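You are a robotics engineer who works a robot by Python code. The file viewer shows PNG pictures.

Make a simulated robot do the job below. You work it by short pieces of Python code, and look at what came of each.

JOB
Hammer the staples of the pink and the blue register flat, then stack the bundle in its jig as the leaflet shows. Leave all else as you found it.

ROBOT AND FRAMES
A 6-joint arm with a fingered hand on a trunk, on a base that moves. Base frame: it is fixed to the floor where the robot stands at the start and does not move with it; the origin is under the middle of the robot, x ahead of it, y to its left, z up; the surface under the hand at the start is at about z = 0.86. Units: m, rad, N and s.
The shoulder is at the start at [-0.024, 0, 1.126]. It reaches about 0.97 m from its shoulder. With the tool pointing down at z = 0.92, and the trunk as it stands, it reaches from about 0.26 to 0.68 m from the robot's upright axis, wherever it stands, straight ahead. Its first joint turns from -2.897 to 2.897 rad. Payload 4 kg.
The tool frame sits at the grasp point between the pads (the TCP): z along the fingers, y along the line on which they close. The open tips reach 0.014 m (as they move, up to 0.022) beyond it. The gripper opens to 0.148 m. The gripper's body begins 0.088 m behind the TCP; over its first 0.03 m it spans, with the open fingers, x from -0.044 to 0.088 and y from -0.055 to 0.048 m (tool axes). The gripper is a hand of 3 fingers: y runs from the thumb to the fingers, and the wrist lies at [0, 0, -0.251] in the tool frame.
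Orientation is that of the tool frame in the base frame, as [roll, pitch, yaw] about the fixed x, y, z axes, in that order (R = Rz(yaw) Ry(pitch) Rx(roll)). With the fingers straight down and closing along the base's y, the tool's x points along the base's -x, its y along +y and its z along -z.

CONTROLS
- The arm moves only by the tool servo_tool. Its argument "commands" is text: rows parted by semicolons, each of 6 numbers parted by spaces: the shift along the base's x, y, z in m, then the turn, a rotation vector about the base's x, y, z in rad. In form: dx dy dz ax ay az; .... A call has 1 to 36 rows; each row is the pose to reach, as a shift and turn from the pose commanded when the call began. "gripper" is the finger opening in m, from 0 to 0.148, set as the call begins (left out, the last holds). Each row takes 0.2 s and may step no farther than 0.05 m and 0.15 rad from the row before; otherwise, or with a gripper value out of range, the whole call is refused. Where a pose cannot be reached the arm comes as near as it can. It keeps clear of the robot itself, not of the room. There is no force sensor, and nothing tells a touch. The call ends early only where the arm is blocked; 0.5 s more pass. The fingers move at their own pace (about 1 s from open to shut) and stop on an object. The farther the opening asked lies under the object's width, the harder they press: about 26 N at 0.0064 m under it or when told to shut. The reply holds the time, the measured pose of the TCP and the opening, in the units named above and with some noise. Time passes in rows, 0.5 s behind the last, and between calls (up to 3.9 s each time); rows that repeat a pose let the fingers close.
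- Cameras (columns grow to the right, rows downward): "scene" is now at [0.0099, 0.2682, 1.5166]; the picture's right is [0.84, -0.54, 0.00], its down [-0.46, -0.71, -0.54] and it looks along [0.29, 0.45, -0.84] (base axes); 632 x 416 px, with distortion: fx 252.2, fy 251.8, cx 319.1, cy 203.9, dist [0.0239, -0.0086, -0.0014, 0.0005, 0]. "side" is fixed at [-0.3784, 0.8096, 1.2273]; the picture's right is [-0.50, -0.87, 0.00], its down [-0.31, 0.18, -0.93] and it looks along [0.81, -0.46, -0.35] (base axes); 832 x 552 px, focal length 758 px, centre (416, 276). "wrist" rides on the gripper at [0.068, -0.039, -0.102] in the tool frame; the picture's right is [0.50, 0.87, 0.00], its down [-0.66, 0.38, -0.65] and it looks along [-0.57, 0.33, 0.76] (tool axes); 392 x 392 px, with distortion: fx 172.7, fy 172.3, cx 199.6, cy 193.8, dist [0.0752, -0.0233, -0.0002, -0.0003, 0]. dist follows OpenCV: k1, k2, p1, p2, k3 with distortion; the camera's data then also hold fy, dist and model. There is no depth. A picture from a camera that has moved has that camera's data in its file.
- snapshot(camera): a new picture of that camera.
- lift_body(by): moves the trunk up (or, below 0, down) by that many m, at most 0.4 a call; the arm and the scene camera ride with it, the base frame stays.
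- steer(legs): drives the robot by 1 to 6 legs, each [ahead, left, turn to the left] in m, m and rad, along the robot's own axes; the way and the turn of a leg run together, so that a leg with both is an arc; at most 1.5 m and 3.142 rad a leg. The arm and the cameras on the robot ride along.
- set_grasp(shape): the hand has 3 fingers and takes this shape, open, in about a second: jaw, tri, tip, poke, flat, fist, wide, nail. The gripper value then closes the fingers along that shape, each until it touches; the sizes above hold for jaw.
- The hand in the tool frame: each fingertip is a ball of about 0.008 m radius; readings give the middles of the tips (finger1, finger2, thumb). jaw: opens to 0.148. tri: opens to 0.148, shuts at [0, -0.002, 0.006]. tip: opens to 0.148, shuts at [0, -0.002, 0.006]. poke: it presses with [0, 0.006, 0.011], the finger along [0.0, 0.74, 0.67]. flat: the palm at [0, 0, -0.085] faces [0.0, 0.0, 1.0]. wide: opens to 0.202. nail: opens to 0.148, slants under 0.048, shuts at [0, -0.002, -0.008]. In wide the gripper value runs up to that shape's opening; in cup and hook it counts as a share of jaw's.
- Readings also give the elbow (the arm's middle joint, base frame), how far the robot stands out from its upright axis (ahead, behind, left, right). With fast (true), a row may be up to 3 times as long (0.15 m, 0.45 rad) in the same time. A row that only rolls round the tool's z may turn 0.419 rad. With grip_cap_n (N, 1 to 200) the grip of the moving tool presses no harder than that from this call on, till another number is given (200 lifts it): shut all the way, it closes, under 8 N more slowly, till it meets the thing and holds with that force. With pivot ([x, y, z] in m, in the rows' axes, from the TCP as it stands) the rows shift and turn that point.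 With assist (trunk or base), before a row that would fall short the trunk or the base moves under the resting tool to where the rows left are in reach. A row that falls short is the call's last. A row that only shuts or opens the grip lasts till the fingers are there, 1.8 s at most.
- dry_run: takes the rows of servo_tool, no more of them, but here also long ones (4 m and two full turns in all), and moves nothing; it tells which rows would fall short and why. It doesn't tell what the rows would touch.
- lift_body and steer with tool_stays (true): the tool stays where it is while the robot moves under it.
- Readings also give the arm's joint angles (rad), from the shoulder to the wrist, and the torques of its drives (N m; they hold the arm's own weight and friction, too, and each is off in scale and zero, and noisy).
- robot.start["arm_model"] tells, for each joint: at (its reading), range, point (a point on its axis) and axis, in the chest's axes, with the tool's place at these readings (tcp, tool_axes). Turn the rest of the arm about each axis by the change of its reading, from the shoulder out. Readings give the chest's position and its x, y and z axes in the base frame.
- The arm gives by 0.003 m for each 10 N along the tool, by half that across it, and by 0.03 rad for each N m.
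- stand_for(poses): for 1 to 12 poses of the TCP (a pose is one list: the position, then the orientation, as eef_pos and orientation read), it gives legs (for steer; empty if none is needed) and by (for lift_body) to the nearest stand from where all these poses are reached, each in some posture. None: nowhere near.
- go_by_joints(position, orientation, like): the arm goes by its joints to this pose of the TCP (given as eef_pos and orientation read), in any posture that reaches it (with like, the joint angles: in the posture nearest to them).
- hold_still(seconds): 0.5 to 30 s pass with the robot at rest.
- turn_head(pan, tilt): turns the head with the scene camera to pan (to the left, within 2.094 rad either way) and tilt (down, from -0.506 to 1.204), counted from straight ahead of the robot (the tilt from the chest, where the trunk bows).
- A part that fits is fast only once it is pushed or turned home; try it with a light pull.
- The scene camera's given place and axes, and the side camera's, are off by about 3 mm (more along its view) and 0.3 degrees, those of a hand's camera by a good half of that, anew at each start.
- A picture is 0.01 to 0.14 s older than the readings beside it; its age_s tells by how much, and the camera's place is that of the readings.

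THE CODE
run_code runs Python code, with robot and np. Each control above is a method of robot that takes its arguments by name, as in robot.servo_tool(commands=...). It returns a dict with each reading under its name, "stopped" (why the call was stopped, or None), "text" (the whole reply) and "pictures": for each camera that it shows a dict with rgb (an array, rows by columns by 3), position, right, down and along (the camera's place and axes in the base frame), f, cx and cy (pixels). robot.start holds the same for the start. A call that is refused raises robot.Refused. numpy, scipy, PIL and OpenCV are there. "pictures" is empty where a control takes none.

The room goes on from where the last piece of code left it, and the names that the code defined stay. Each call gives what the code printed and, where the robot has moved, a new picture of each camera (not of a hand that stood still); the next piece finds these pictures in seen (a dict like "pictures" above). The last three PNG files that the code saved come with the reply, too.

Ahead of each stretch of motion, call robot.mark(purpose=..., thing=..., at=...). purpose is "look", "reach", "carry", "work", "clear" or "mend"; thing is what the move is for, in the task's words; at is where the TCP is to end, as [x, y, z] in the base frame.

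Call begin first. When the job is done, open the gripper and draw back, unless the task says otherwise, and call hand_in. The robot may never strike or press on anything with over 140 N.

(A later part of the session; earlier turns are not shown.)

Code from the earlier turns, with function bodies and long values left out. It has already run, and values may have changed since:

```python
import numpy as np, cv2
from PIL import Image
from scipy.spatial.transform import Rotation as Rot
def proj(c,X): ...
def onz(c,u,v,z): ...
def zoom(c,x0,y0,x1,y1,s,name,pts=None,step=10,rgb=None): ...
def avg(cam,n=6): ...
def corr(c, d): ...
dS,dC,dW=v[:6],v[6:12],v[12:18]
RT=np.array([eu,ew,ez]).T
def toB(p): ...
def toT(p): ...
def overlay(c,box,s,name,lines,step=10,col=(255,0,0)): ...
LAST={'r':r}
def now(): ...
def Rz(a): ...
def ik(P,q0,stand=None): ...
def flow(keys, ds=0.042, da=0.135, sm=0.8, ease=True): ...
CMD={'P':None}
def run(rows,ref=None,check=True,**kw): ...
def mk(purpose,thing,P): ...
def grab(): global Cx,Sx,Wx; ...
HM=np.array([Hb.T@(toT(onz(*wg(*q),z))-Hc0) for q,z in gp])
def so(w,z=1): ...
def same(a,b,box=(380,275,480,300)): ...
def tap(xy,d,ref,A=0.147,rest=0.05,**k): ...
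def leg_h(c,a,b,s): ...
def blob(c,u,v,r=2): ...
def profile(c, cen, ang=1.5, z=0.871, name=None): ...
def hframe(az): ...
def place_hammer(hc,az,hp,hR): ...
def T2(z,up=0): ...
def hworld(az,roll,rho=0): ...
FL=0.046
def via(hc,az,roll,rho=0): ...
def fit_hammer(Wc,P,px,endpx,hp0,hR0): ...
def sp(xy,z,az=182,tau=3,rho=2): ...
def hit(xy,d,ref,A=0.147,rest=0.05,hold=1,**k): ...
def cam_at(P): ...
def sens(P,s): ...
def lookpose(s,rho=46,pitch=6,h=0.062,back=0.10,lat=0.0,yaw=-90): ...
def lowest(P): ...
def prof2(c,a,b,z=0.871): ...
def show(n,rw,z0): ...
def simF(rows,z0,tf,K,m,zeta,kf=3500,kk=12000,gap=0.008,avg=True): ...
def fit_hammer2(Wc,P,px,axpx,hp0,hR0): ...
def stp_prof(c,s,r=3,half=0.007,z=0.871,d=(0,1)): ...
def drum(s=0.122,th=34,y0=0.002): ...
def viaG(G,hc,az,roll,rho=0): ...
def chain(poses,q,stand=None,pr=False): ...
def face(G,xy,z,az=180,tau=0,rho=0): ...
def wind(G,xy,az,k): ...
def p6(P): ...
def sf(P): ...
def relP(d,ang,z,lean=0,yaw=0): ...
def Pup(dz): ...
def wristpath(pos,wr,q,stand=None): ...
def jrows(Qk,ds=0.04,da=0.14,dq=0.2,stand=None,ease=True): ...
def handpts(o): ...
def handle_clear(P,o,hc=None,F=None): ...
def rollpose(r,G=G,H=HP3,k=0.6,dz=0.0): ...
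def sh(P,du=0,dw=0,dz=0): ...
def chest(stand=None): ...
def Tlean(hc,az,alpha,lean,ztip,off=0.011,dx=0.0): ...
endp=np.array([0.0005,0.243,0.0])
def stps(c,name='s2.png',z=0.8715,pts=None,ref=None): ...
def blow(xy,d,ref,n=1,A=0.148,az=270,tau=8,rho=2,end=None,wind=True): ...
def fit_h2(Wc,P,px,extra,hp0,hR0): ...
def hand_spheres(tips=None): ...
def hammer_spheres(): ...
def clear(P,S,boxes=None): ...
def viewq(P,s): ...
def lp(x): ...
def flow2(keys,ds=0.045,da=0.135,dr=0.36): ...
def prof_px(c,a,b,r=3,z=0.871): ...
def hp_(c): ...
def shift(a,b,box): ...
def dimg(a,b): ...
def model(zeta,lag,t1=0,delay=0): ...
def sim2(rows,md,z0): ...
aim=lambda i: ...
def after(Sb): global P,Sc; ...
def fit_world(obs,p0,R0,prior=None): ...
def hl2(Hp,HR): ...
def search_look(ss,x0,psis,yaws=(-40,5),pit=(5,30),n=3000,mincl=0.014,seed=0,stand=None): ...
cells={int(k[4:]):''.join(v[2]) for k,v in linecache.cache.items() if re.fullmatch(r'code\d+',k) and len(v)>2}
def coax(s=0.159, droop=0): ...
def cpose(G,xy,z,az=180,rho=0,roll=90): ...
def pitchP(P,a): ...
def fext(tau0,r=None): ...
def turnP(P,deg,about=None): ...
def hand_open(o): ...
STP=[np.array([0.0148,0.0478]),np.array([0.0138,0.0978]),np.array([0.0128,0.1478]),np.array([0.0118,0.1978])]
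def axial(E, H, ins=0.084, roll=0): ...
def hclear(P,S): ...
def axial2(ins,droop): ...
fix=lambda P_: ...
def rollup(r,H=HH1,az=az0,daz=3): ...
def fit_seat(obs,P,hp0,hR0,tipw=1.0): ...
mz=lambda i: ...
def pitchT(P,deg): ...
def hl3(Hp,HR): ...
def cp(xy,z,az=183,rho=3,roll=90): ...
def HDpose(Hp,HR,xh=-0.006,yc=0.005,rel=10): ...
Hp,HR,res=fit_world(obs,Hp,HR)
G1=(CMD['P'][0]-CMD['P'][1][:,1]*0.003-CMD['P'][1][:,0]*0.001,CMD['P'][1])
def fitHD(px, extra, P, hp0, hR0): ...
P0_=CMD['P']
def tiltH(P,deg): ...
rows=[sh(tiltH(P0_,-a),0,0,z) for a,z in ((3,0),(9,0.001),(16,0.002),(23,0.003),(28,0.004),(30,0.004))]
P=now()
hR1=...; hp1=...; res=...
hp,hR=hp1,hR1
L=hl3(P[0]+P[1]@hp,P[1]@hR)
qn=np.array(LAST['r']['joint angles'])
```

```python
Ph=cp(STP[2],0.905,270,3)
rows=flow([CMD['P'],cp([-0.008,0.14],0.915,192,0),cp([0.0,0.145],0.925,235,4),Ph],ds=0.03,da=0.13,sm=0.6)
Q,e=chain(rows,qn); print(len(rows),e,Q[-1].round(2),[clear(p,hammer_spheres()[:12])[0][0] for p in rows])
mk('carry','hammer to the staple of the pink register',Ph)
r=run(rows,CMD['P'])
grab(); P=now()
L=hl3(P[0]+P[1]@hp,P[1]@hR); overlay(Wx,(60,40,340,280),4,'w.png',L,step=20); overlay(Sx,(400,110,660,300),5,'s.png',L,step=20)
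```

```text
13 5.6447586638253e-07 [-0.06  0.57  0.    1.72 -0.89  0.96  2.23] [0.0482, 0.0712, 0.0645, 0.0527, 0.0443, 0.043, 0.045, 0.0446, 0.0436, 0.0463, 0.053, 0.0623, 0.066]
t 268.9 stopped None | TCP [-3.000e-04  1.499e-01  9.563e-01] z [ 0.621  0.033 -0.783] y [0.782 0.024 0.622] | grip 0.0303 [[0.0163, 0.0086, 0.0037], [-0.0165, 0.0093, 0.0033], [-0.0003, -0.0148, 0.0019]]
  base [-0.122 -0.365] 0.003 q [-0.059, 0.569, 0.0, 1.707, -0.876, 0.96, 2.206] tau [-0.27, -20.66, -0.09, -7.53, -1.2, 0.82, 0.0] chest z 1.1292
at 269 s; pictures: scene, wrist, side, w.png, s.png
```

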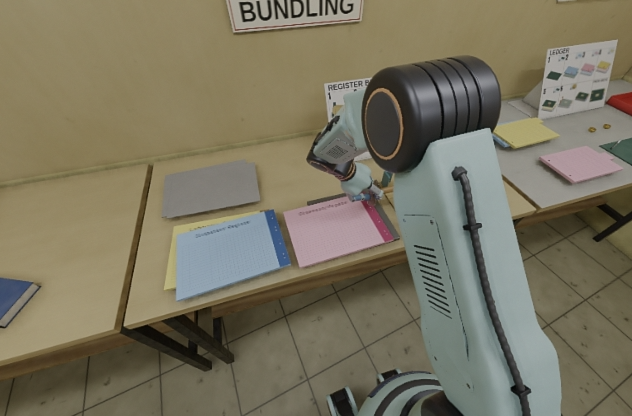

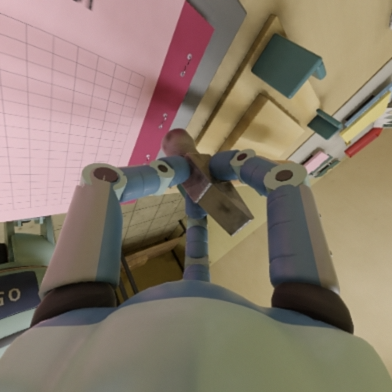

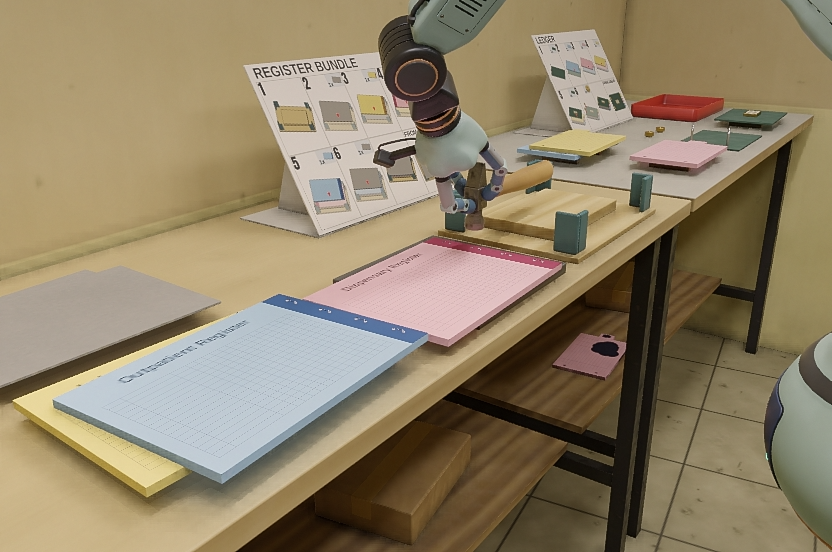

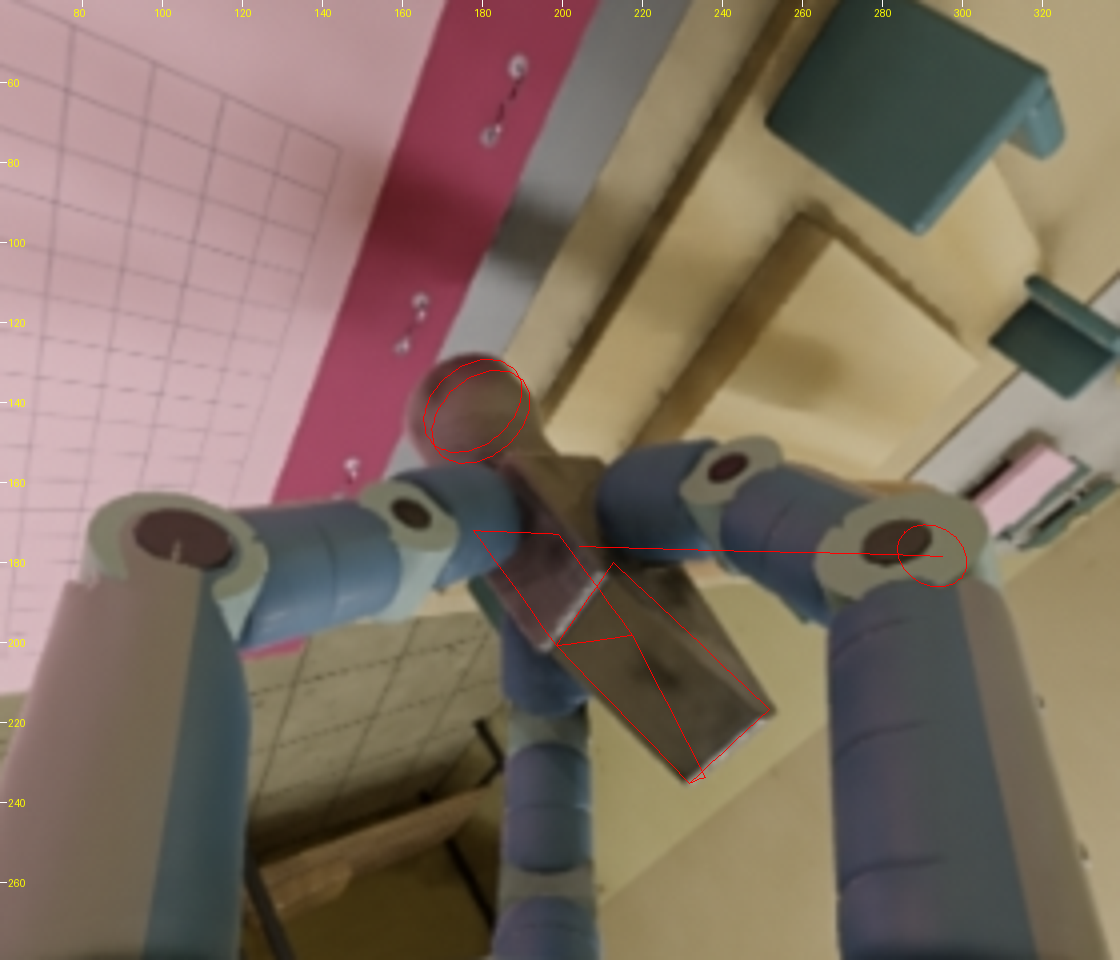

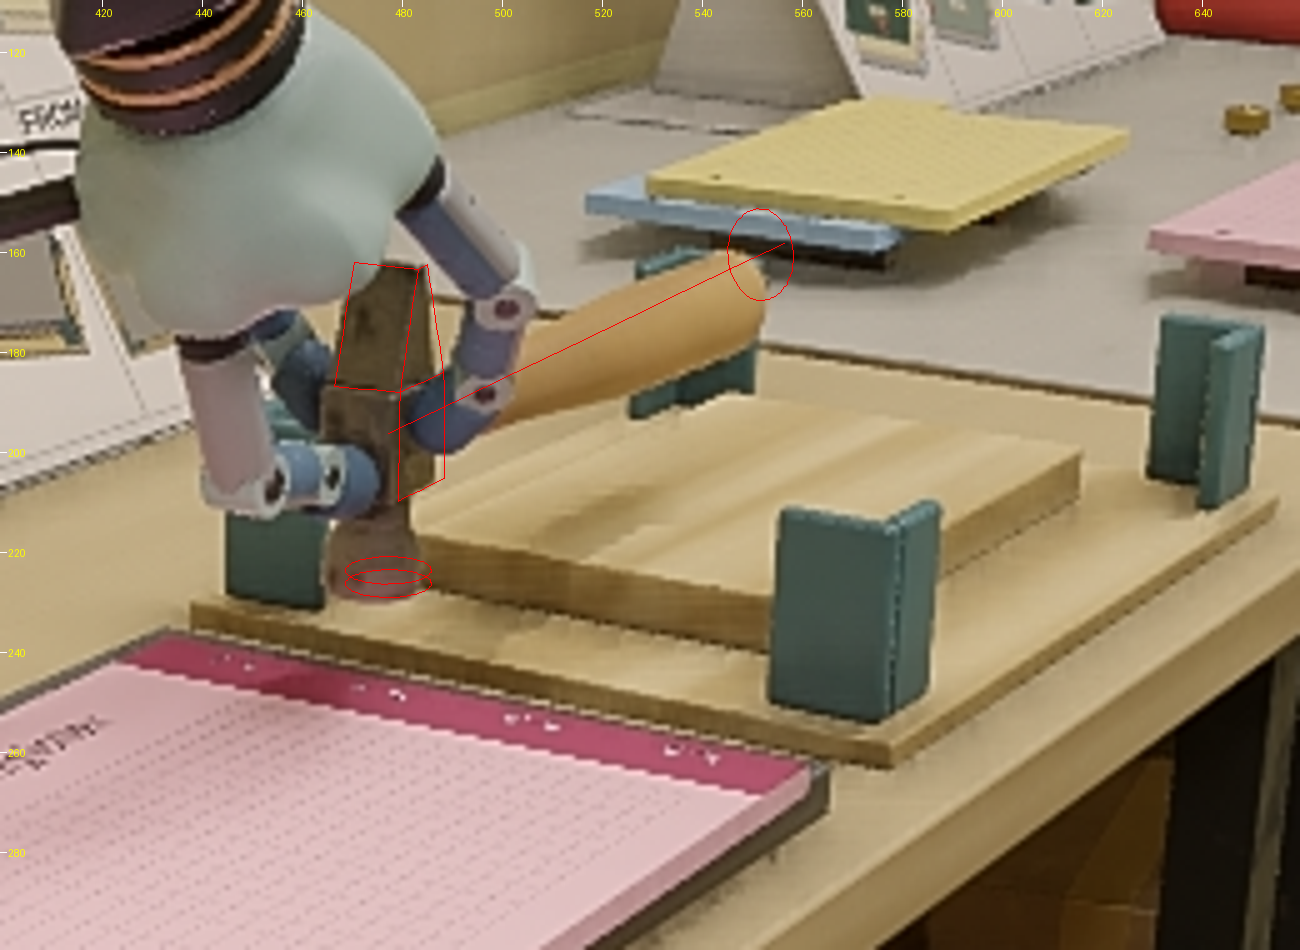

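```python
hp1,hR1,res=fitHD([(232,235.5),(251.5,217.5),(254.5,217),(195.3,203),(211,182),None,(176.3,143)],[(Sx,endp,(547.6,168.4),.6),(Sx,(FL,0,0),(475.2,227),.7),(Sx,HM[0],(478.4,188.8),.7),(Sx,HM[7],(464.6,187.8),.7)],P,hp,hR)
print(hp1.round(4),hR1.round(3),res); hp,hR=hp1,hR1
print('face',toT(P[0]+P[1]@(hp+FL*hR[:,0])).round(4),(RT.T@P[1]@hR).round(3),'cmd-meas',(RT.T@(CMD['P'][0]-P[0])).round(4))
print([(hR.T@(np.array(t)-hp)).round(4) for t in LAST['r']['fingertips']])
W_f=corr(avg('wrist',8),dW)
ims=[]
for a,b in [((164.5,114.7),(160,126)),((189,56),(182,73.5))]:
    for _ in range(2): a=blob(W_f,*a,2); b=blob(W_f,*b,2)
    ims.append(prof2(W_f,a,b))
Image.fromarray(np.concatenate(ims,0)).save('p.png')
print(toT(onz(Sx,471.5,247.3,0.8712)),toT(onz(Sx,479,248.5,0.8712)))
zoom(W_f,140,45,210,140,10,'w.png')
```

```text
[-0.0016  0.0024  0.0098] [[-0.02  -0.007 -1.   ]
 [-0.626  0.78   0.007]
 [ 0.779  0.626 -0.02 ]] [-0.3  0.7 -0.3  0.2  0.8  0.   1.5 -0.3 -0.5 -0.4 -2.1 -1.4  0.2 -0.8
  0.4  1.   0.7 -0.2  1.  -0.2  0.   0.  -0. ]
face [0.0074 0.1483 0.9041] [[-0.005  0.999  0.032]
 [-0.009  0.032 -0.999]
 [-1.    -0.005  0.009]] cmd-meas [-0.001  -0.001   0.0006]
[array([-0.009 ,  0.0009, -0.0177]), array([-0.0091,  0.0014,  0.0151]), array([ 0.0046, -0.0183, -0.0013])]
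[0.0157 0.1482 0.871 ] 0.0124
[0.0144 0.198  0.871 ] 0.0123
[0.01541776 0.15942598 0.8712    ] [0.01698135 0.14755036 0.8712    ]
at 269 s; pictures: p.png, w.png
```

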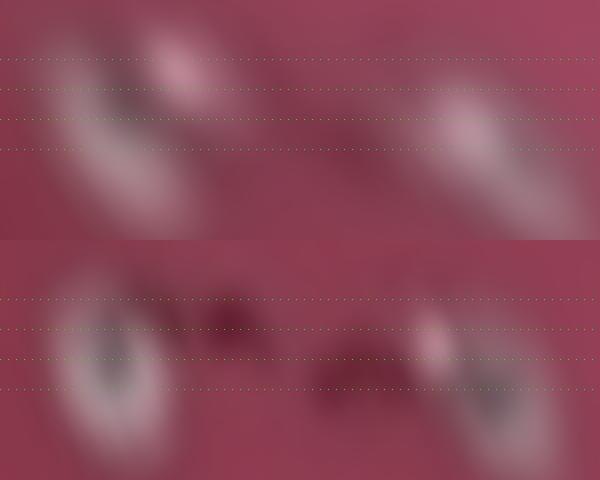

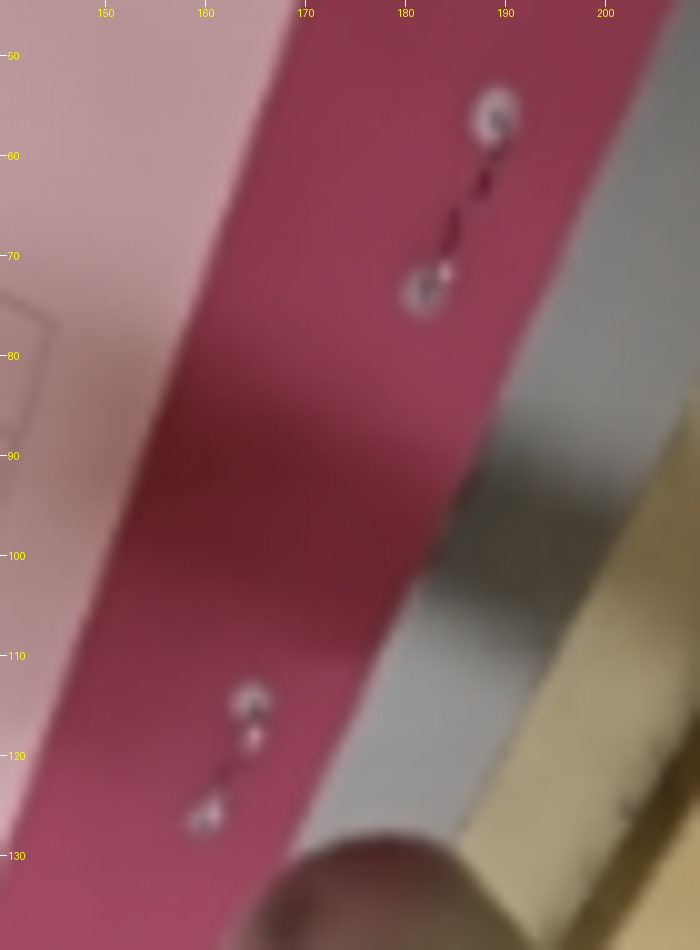

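```python
STP=[np.array([0.0172,0.0488]),np.array([0.0163,0.0988]),np.array([0.0153,0.1488]),np.array([0.0143,0.1986])]
def blowH(xy,d,ref,az=270,rho=2,A=0.149,back=0.02):
    f=lambda z: cp(xy+np.array([0,-0.001]),0.872+z,az,rho)
    return flow([ref,f(2*A-d)],ds=0.06,da=0.12)+[f(A-d),f(-d),f(back),f(back+0.01)]
Sb=corr(avg('side',8),dS)
rows=blowH(STP[2],0.06,CMD['P']); print([round(float(p[0][2]),3) for p in rows])
mk('work','hammer the staples of the pink register',cp(STP[2],0.872,270,2))
r=run(rows,CMD['P'],fast=True)
grab(); P=now(); Sc=corr(avg('side',8),dS)
L=hl3(P[0]+P[1]@hp,P[1]@hR); overlay(Wx,(60,40,340,280),4,'w.png',L,step=20); overlay(Sx,(400,110,660,300),5,'s.png',L,step=20)
Image.fromarray(dimg(Sb,Sc)).resize((1190,455),Image.NEAREST).save('d.png')
```

```text
[0.985, 1.036, 1.088, 1.139, 1.162, 1.013, 0.864, 0.944, 0.954]
t 271.2 stopped None | TCP [0.0021 0.1451 0.9555] z [ 0.654  0.016 -0.756] y [ 0.756 -0.007  0.654] | grip 0.0307 [[0.0161, 0.0073, 0.003], [-0.0148, 0.006, 0.0019], [0.0, -0.0144, 0.0017]]
  base [-0.122 -0.365] 0.003 q [-0.066, 0.586, 0.0, 1.707, -0.909, 0.993, 2.269] tau [0.01, -19.86, -0.38, -7.34, -0.94, 0.85, 0.01] chest z 1.1292
at 271 s; pictures: scene, wrist, side, w.png, s.png, d.png
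```

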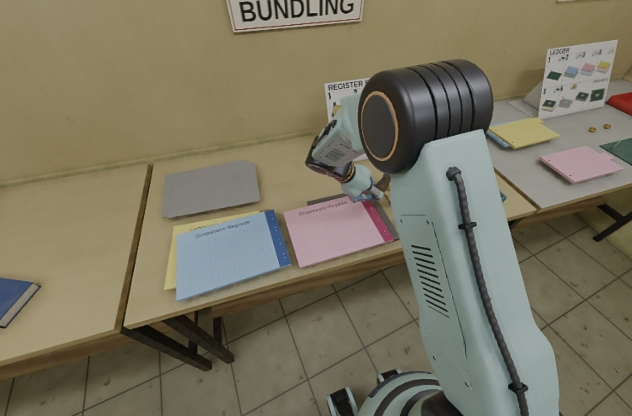

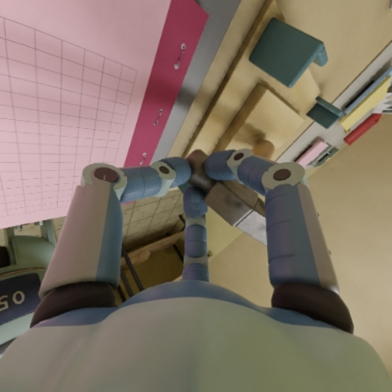

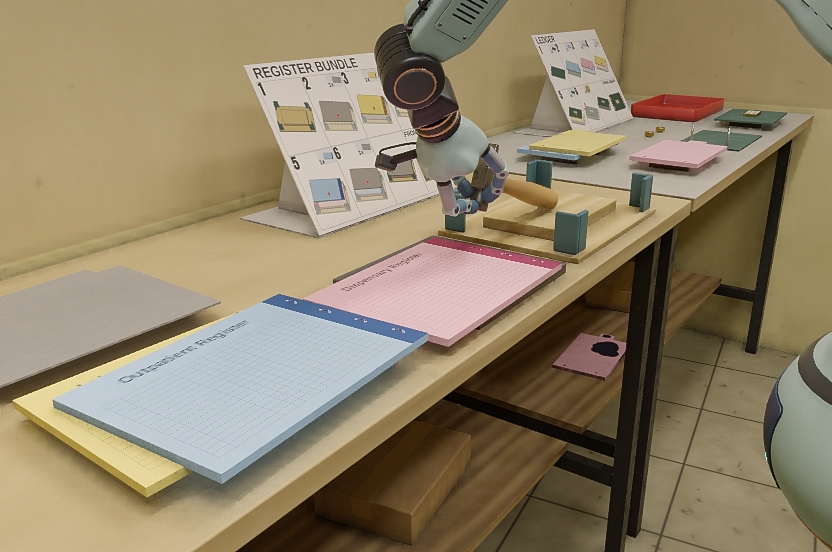

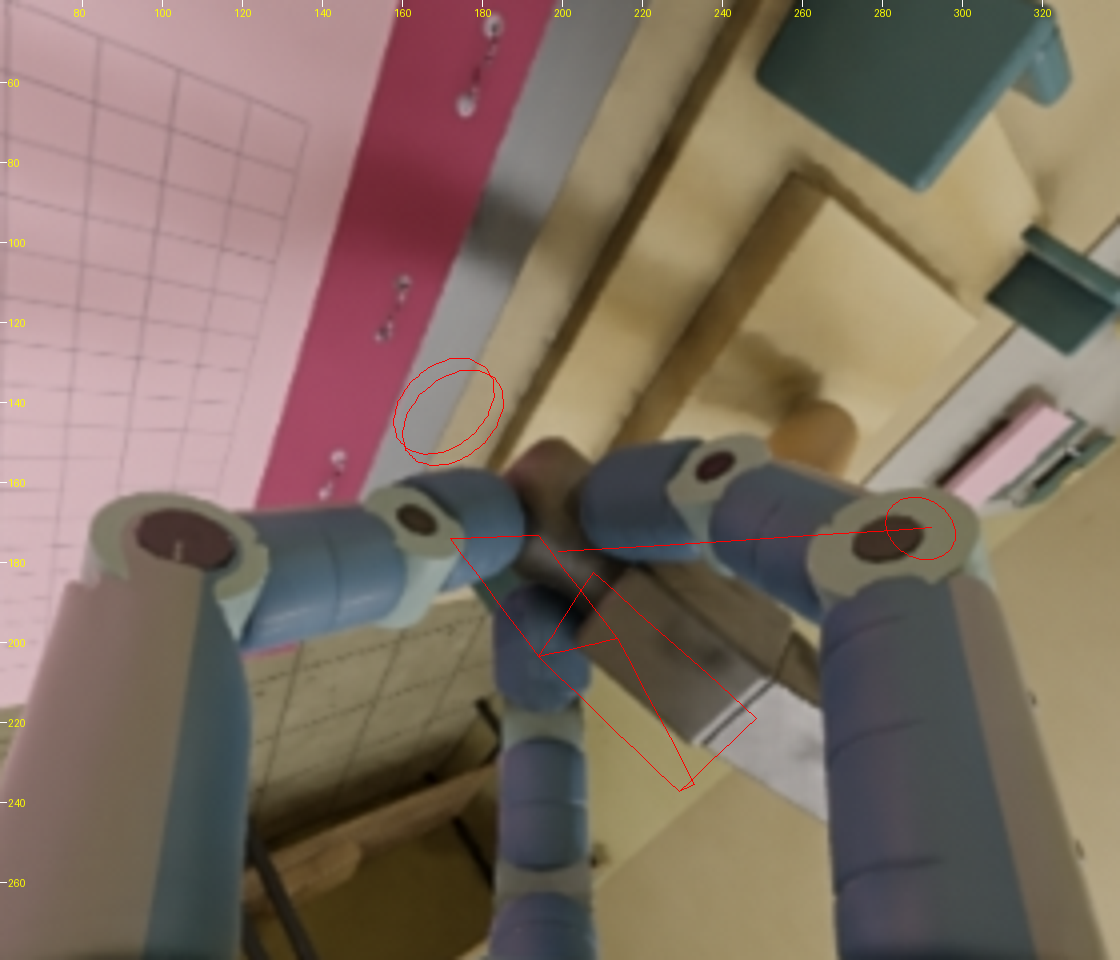

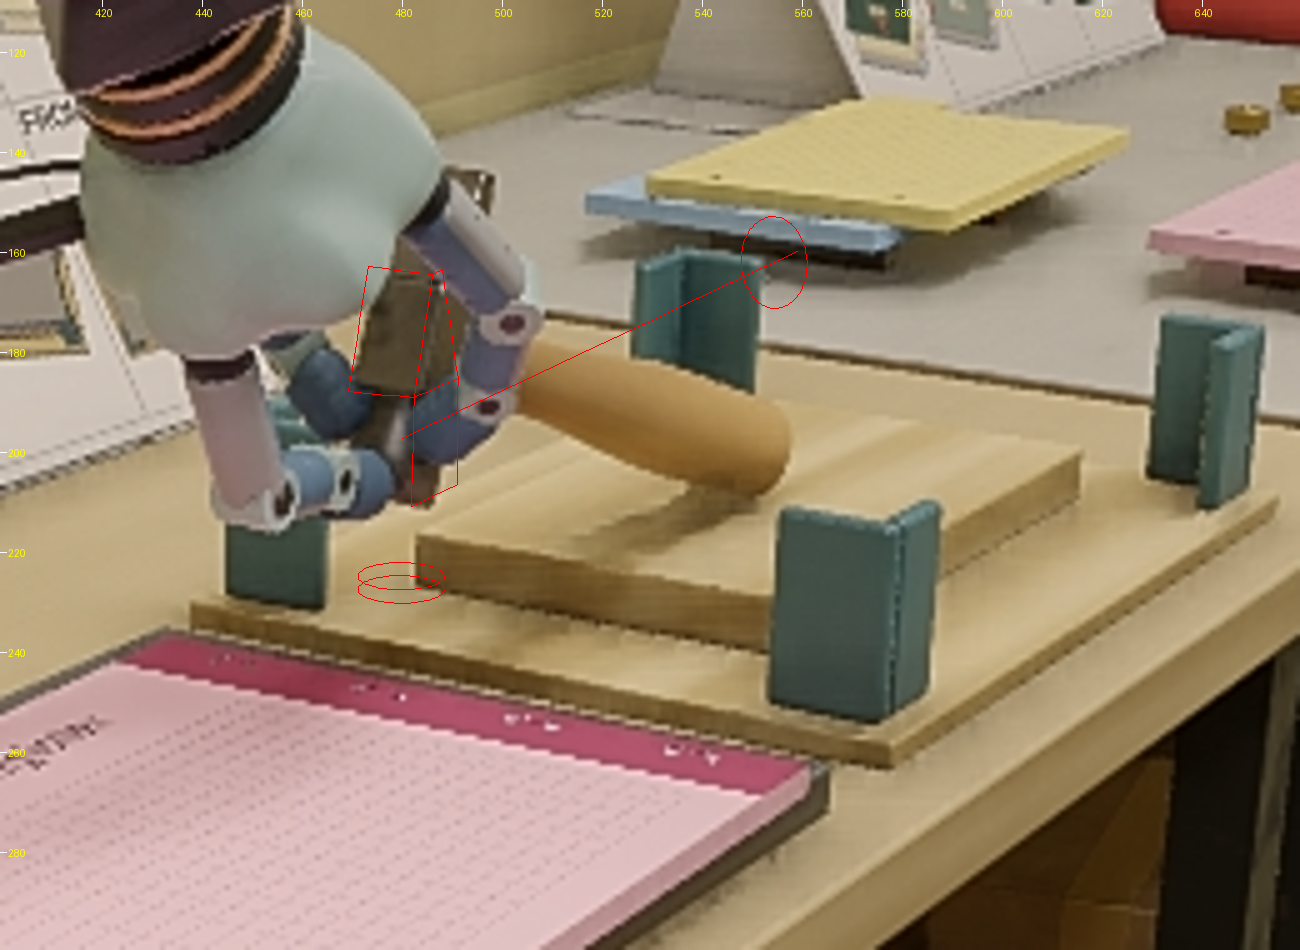

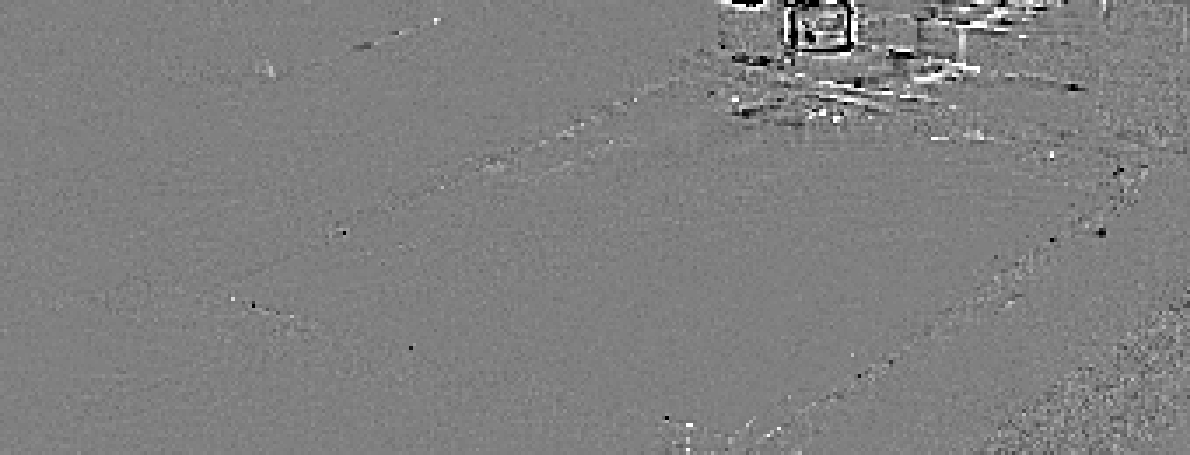

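```python
W_g=corr(avg('wrist',12),dW)
def crop(c,s,n=14,k=20):
    u,v=proj(c,toB([s[0],s[1],0.871]))[0]; x,y=int(round(u)),int(round(v))
    return np.array(Image.fromarray(c['rgb'][y-n:y+n,x-n:x+n]).resize((2*n*k,2*n*k),Image.BICUBIC))
Image.fromarray(np.concatenate([np.concatenate([crop(W_f,STP[i]),crop(W_g,STP[i])],1) for i in (2,3)],0)).save('w.png')
stps(Sc,ref=Sb)
```

```text
at 271 s; pictures: w.png, s2.png
```

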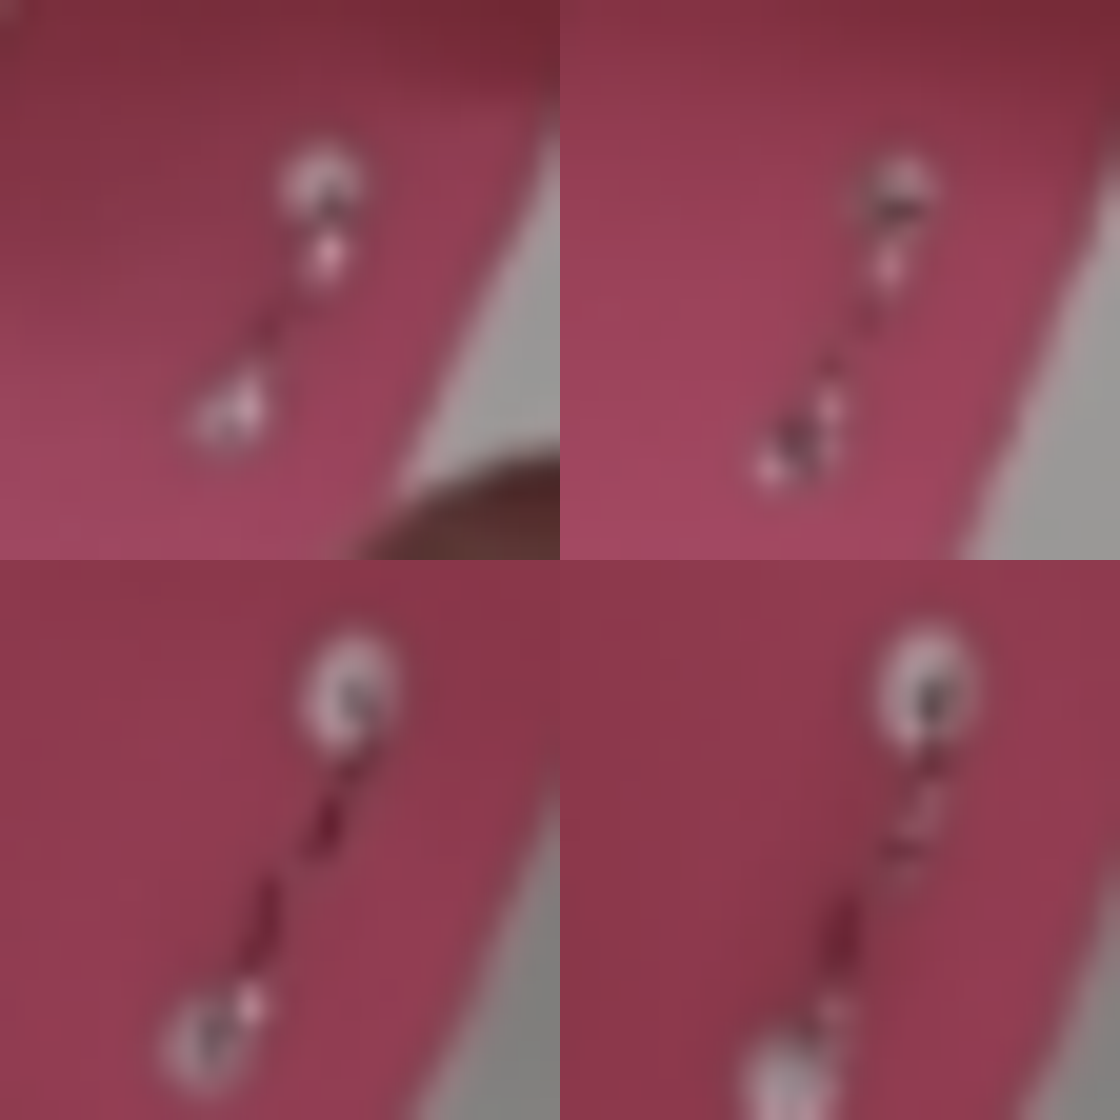

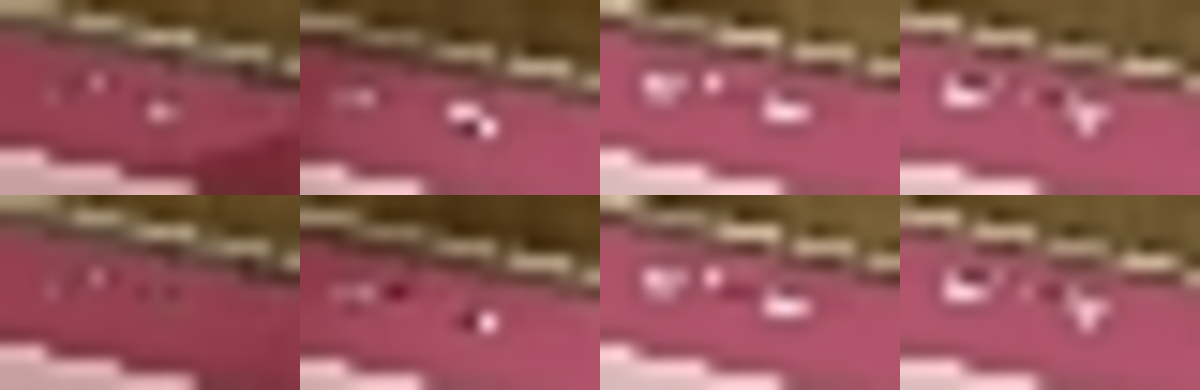

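```python
zoom(Wx,170,130,300,260,8,'w.png'); zoom(Sx,430,130,570,230,8,'s.png'); zoom(Cx,330,150,420,220,12,'c.png')
```

```text
at 271 s; pictures: w.png, s.png, c.png
```

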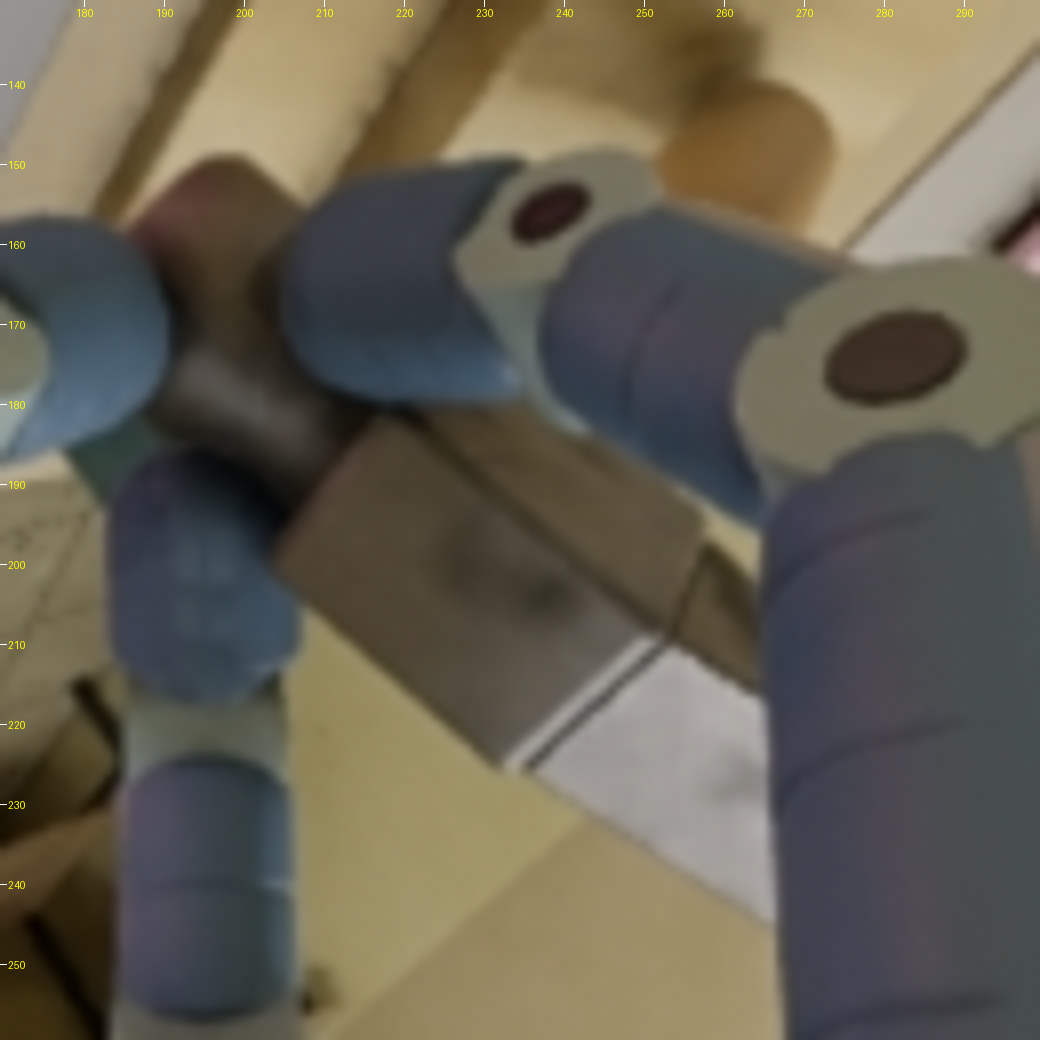

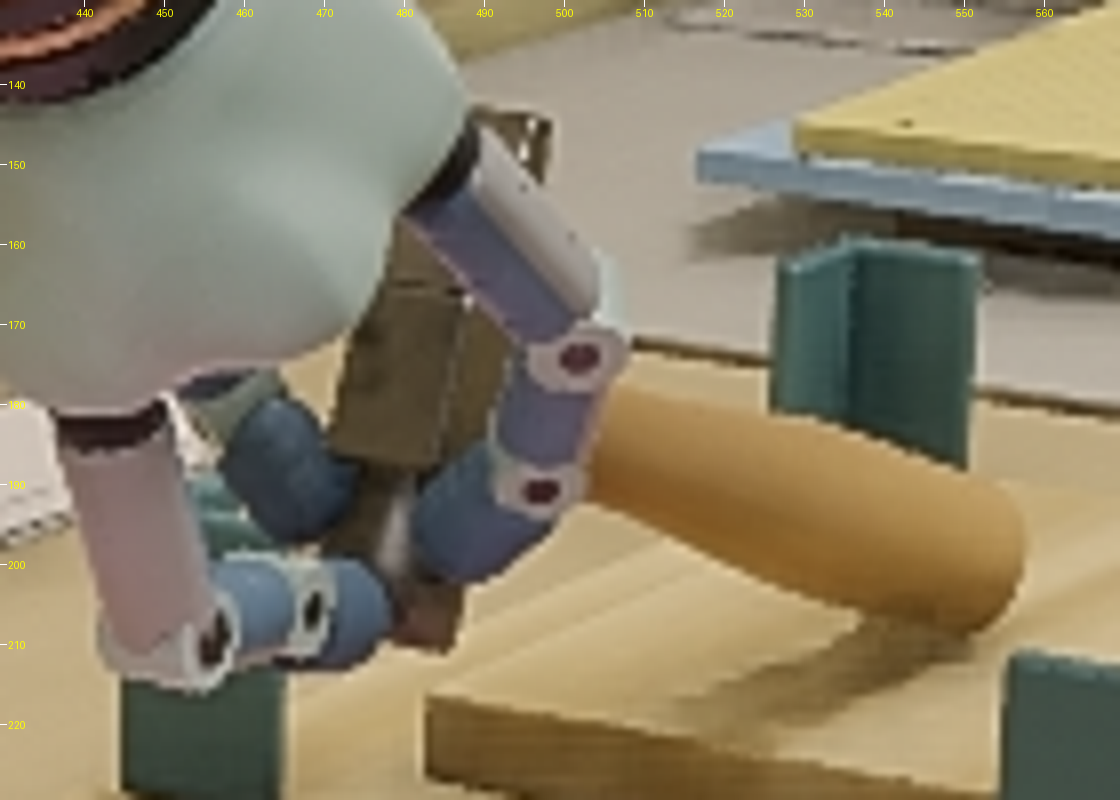

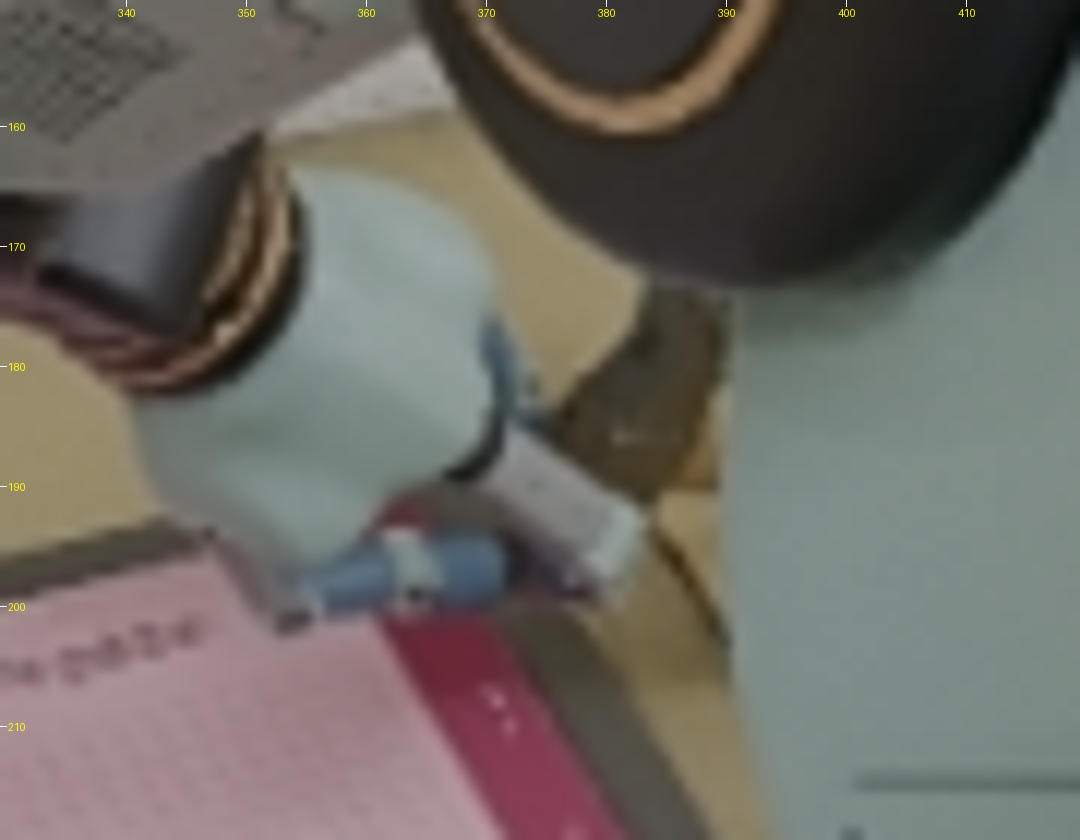

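```python
import time
grab()
Image.fromarray(Wx['rgb']).resize((1176,1176),Image.BICUBIC).save('w.png')
Image.fromarray(Sx['rgb']).resize((1664,1104),Image.BICUBIC).save('s.png')
Image.fromarray(Cx['rgb']).resize((1264,832),Image.BICUBIC).save('c.png')
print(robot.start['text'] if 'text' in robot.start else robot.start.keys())
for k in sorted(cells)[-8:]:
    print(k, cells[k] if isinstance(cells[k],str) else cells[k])
```

```text
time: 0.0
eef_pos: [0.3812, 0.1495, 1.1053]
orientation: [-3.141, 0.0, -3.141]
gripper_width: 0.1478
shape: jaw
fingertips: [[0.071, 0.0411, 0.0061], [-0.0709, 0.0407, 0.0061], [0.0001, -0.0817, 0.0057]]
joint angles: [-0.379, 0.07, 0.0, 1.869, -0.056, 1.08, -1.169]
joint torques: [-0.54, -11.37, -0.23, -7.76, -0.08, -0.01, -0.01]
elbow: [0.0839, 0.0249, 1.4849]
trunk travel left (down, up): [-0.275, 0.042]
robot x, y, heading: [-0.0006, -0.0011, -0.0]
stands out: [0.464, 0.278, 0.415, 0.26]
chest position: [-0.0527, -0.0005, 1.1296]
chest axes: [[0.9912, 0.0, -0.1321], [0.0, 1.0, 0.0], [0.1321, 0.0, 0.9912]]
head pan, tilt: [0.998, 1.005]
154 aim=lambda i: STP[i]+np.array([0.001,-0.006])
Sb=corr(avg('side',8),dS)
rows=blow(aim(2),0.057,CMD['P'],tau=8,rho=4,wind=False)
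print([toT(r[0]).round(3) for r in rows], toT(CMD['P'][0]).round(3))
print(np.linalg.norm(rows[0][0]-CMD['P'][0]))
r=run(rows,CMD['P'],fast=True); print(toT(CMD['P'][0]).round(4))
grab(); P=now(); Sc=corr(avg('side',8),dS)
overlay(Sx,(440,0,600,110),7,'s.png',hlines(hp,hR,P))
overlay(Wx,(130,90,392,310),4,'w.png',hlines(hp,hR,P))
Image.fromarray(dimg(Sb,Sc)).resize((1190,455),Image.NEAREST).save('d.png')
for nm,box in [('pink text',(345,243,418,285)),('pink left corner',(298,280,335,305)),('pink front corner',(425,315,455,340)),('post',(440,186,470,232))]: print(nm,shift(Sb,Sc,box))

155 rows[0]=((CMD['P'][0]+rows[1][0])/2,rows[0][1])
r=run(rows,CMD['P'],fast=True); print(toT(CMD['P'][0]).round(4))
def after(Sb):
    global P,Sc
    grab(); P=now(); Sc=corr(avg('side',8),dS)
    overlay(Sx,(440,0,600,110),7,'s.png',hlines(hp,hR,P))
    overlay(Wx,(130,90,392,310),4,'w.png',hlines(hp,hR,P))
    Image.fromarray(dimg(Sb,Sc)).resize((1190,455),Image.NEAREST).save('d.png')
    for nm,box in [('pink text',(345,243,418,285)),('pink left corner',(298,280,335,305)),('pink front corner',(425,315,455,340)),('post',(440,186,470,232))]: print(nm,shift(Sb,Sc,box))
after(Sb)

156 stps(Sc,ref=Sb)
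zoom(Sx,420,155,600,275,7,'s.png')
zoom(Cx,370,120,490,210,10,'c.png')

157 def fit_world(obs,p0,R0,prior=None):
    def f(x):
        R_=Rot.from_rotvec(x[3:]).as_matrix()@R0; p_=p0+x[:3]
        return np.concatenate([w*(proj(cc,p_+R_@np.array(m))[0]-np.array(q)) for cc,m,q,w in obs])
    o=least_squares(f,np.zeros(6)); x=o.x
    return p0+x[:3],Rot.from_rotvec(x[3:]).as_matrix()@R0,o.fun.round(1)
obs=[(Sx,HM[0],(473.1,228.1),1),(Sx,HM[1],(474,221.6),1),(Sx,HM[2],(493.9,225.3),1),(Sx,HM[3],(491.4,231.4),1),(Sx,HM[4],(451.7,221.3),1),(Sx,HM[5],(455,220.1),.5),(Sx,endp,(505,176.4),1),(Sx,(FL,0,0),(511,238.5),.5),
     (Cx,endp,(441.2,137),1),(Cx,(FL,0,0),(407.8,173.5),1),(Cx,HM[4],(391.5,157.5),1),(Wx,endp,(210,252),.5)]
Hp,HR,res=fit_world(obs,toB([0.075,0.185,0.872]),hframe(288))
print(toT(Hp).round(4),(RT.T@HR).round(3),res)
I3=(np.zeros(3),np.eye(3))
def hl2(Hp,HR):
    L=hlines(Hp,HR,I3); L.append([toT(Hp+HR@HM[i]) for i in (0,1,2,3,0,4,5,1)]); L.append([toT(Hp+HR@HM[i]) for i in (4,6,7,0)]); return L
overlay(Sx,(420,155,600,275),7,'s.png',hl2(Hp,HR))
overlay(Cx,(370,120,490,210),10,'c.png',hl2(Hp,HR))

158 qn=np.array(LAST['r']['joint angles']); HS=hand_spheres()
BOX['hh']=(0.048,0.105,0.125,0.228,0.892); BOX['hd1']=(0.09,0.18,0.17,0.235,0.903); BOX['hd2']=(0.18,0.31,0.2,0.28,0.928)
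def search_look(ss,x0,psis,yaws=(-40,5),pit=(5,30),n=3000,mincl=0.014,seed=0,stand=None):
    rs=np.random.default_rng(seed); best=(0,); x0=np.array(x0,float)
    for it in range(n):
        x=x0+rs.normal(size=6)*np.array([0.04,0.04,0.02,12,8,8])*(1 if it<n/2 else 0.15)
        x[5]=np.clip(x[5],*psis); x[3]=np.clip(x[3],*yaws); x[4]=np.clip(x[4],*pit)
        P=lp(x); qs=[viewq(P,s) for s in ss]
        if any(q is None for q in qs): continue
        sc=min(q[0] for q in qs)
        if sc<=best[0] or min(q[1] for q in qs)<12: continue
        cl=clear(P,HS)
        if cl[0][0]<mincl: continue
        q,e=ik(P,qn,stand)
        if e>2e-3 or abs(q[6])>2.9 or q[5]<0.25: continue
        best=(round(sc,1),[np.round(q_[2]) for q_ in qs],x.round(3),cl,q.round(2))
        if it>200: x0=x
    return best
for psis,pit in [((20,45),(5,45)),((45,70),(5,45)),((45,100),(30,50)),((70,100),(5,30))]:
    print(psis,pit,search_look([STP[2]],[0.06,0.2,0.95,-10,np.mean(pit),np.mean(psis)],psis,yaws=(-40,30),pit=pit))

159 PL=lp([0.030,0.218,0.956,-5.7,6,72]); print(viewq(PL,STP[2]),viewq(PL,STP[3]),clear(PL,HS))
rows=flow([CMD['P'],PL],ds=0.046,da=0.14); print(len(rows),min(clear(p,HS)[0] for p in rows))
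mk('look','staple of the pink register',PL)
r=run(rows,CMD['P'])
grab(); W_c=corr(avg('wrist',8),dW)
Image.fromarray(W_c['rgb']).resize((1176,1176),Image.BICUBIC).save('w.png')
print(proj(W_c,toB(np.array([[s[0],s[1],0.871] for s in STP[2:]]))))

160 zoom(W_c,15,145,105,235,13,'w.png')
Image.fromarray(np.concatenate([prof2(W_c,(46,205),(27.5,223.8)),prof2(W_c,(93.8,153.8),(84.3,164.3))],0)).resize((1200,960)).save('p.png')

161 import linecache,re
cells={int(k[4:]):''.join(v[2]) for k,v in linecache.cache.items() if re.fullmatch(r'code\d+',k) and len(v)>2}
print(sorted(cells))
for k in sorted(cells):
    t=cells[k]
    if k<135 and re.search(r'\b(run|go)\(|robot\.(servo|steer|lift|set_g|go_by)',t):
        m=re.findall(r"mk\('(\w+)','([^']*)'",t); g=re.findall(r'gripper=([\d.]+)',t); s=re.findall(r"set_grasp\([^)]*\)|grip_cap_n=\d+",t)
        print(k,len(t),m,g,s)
at 271 s; pictures: w.png, s.png, c.png
```

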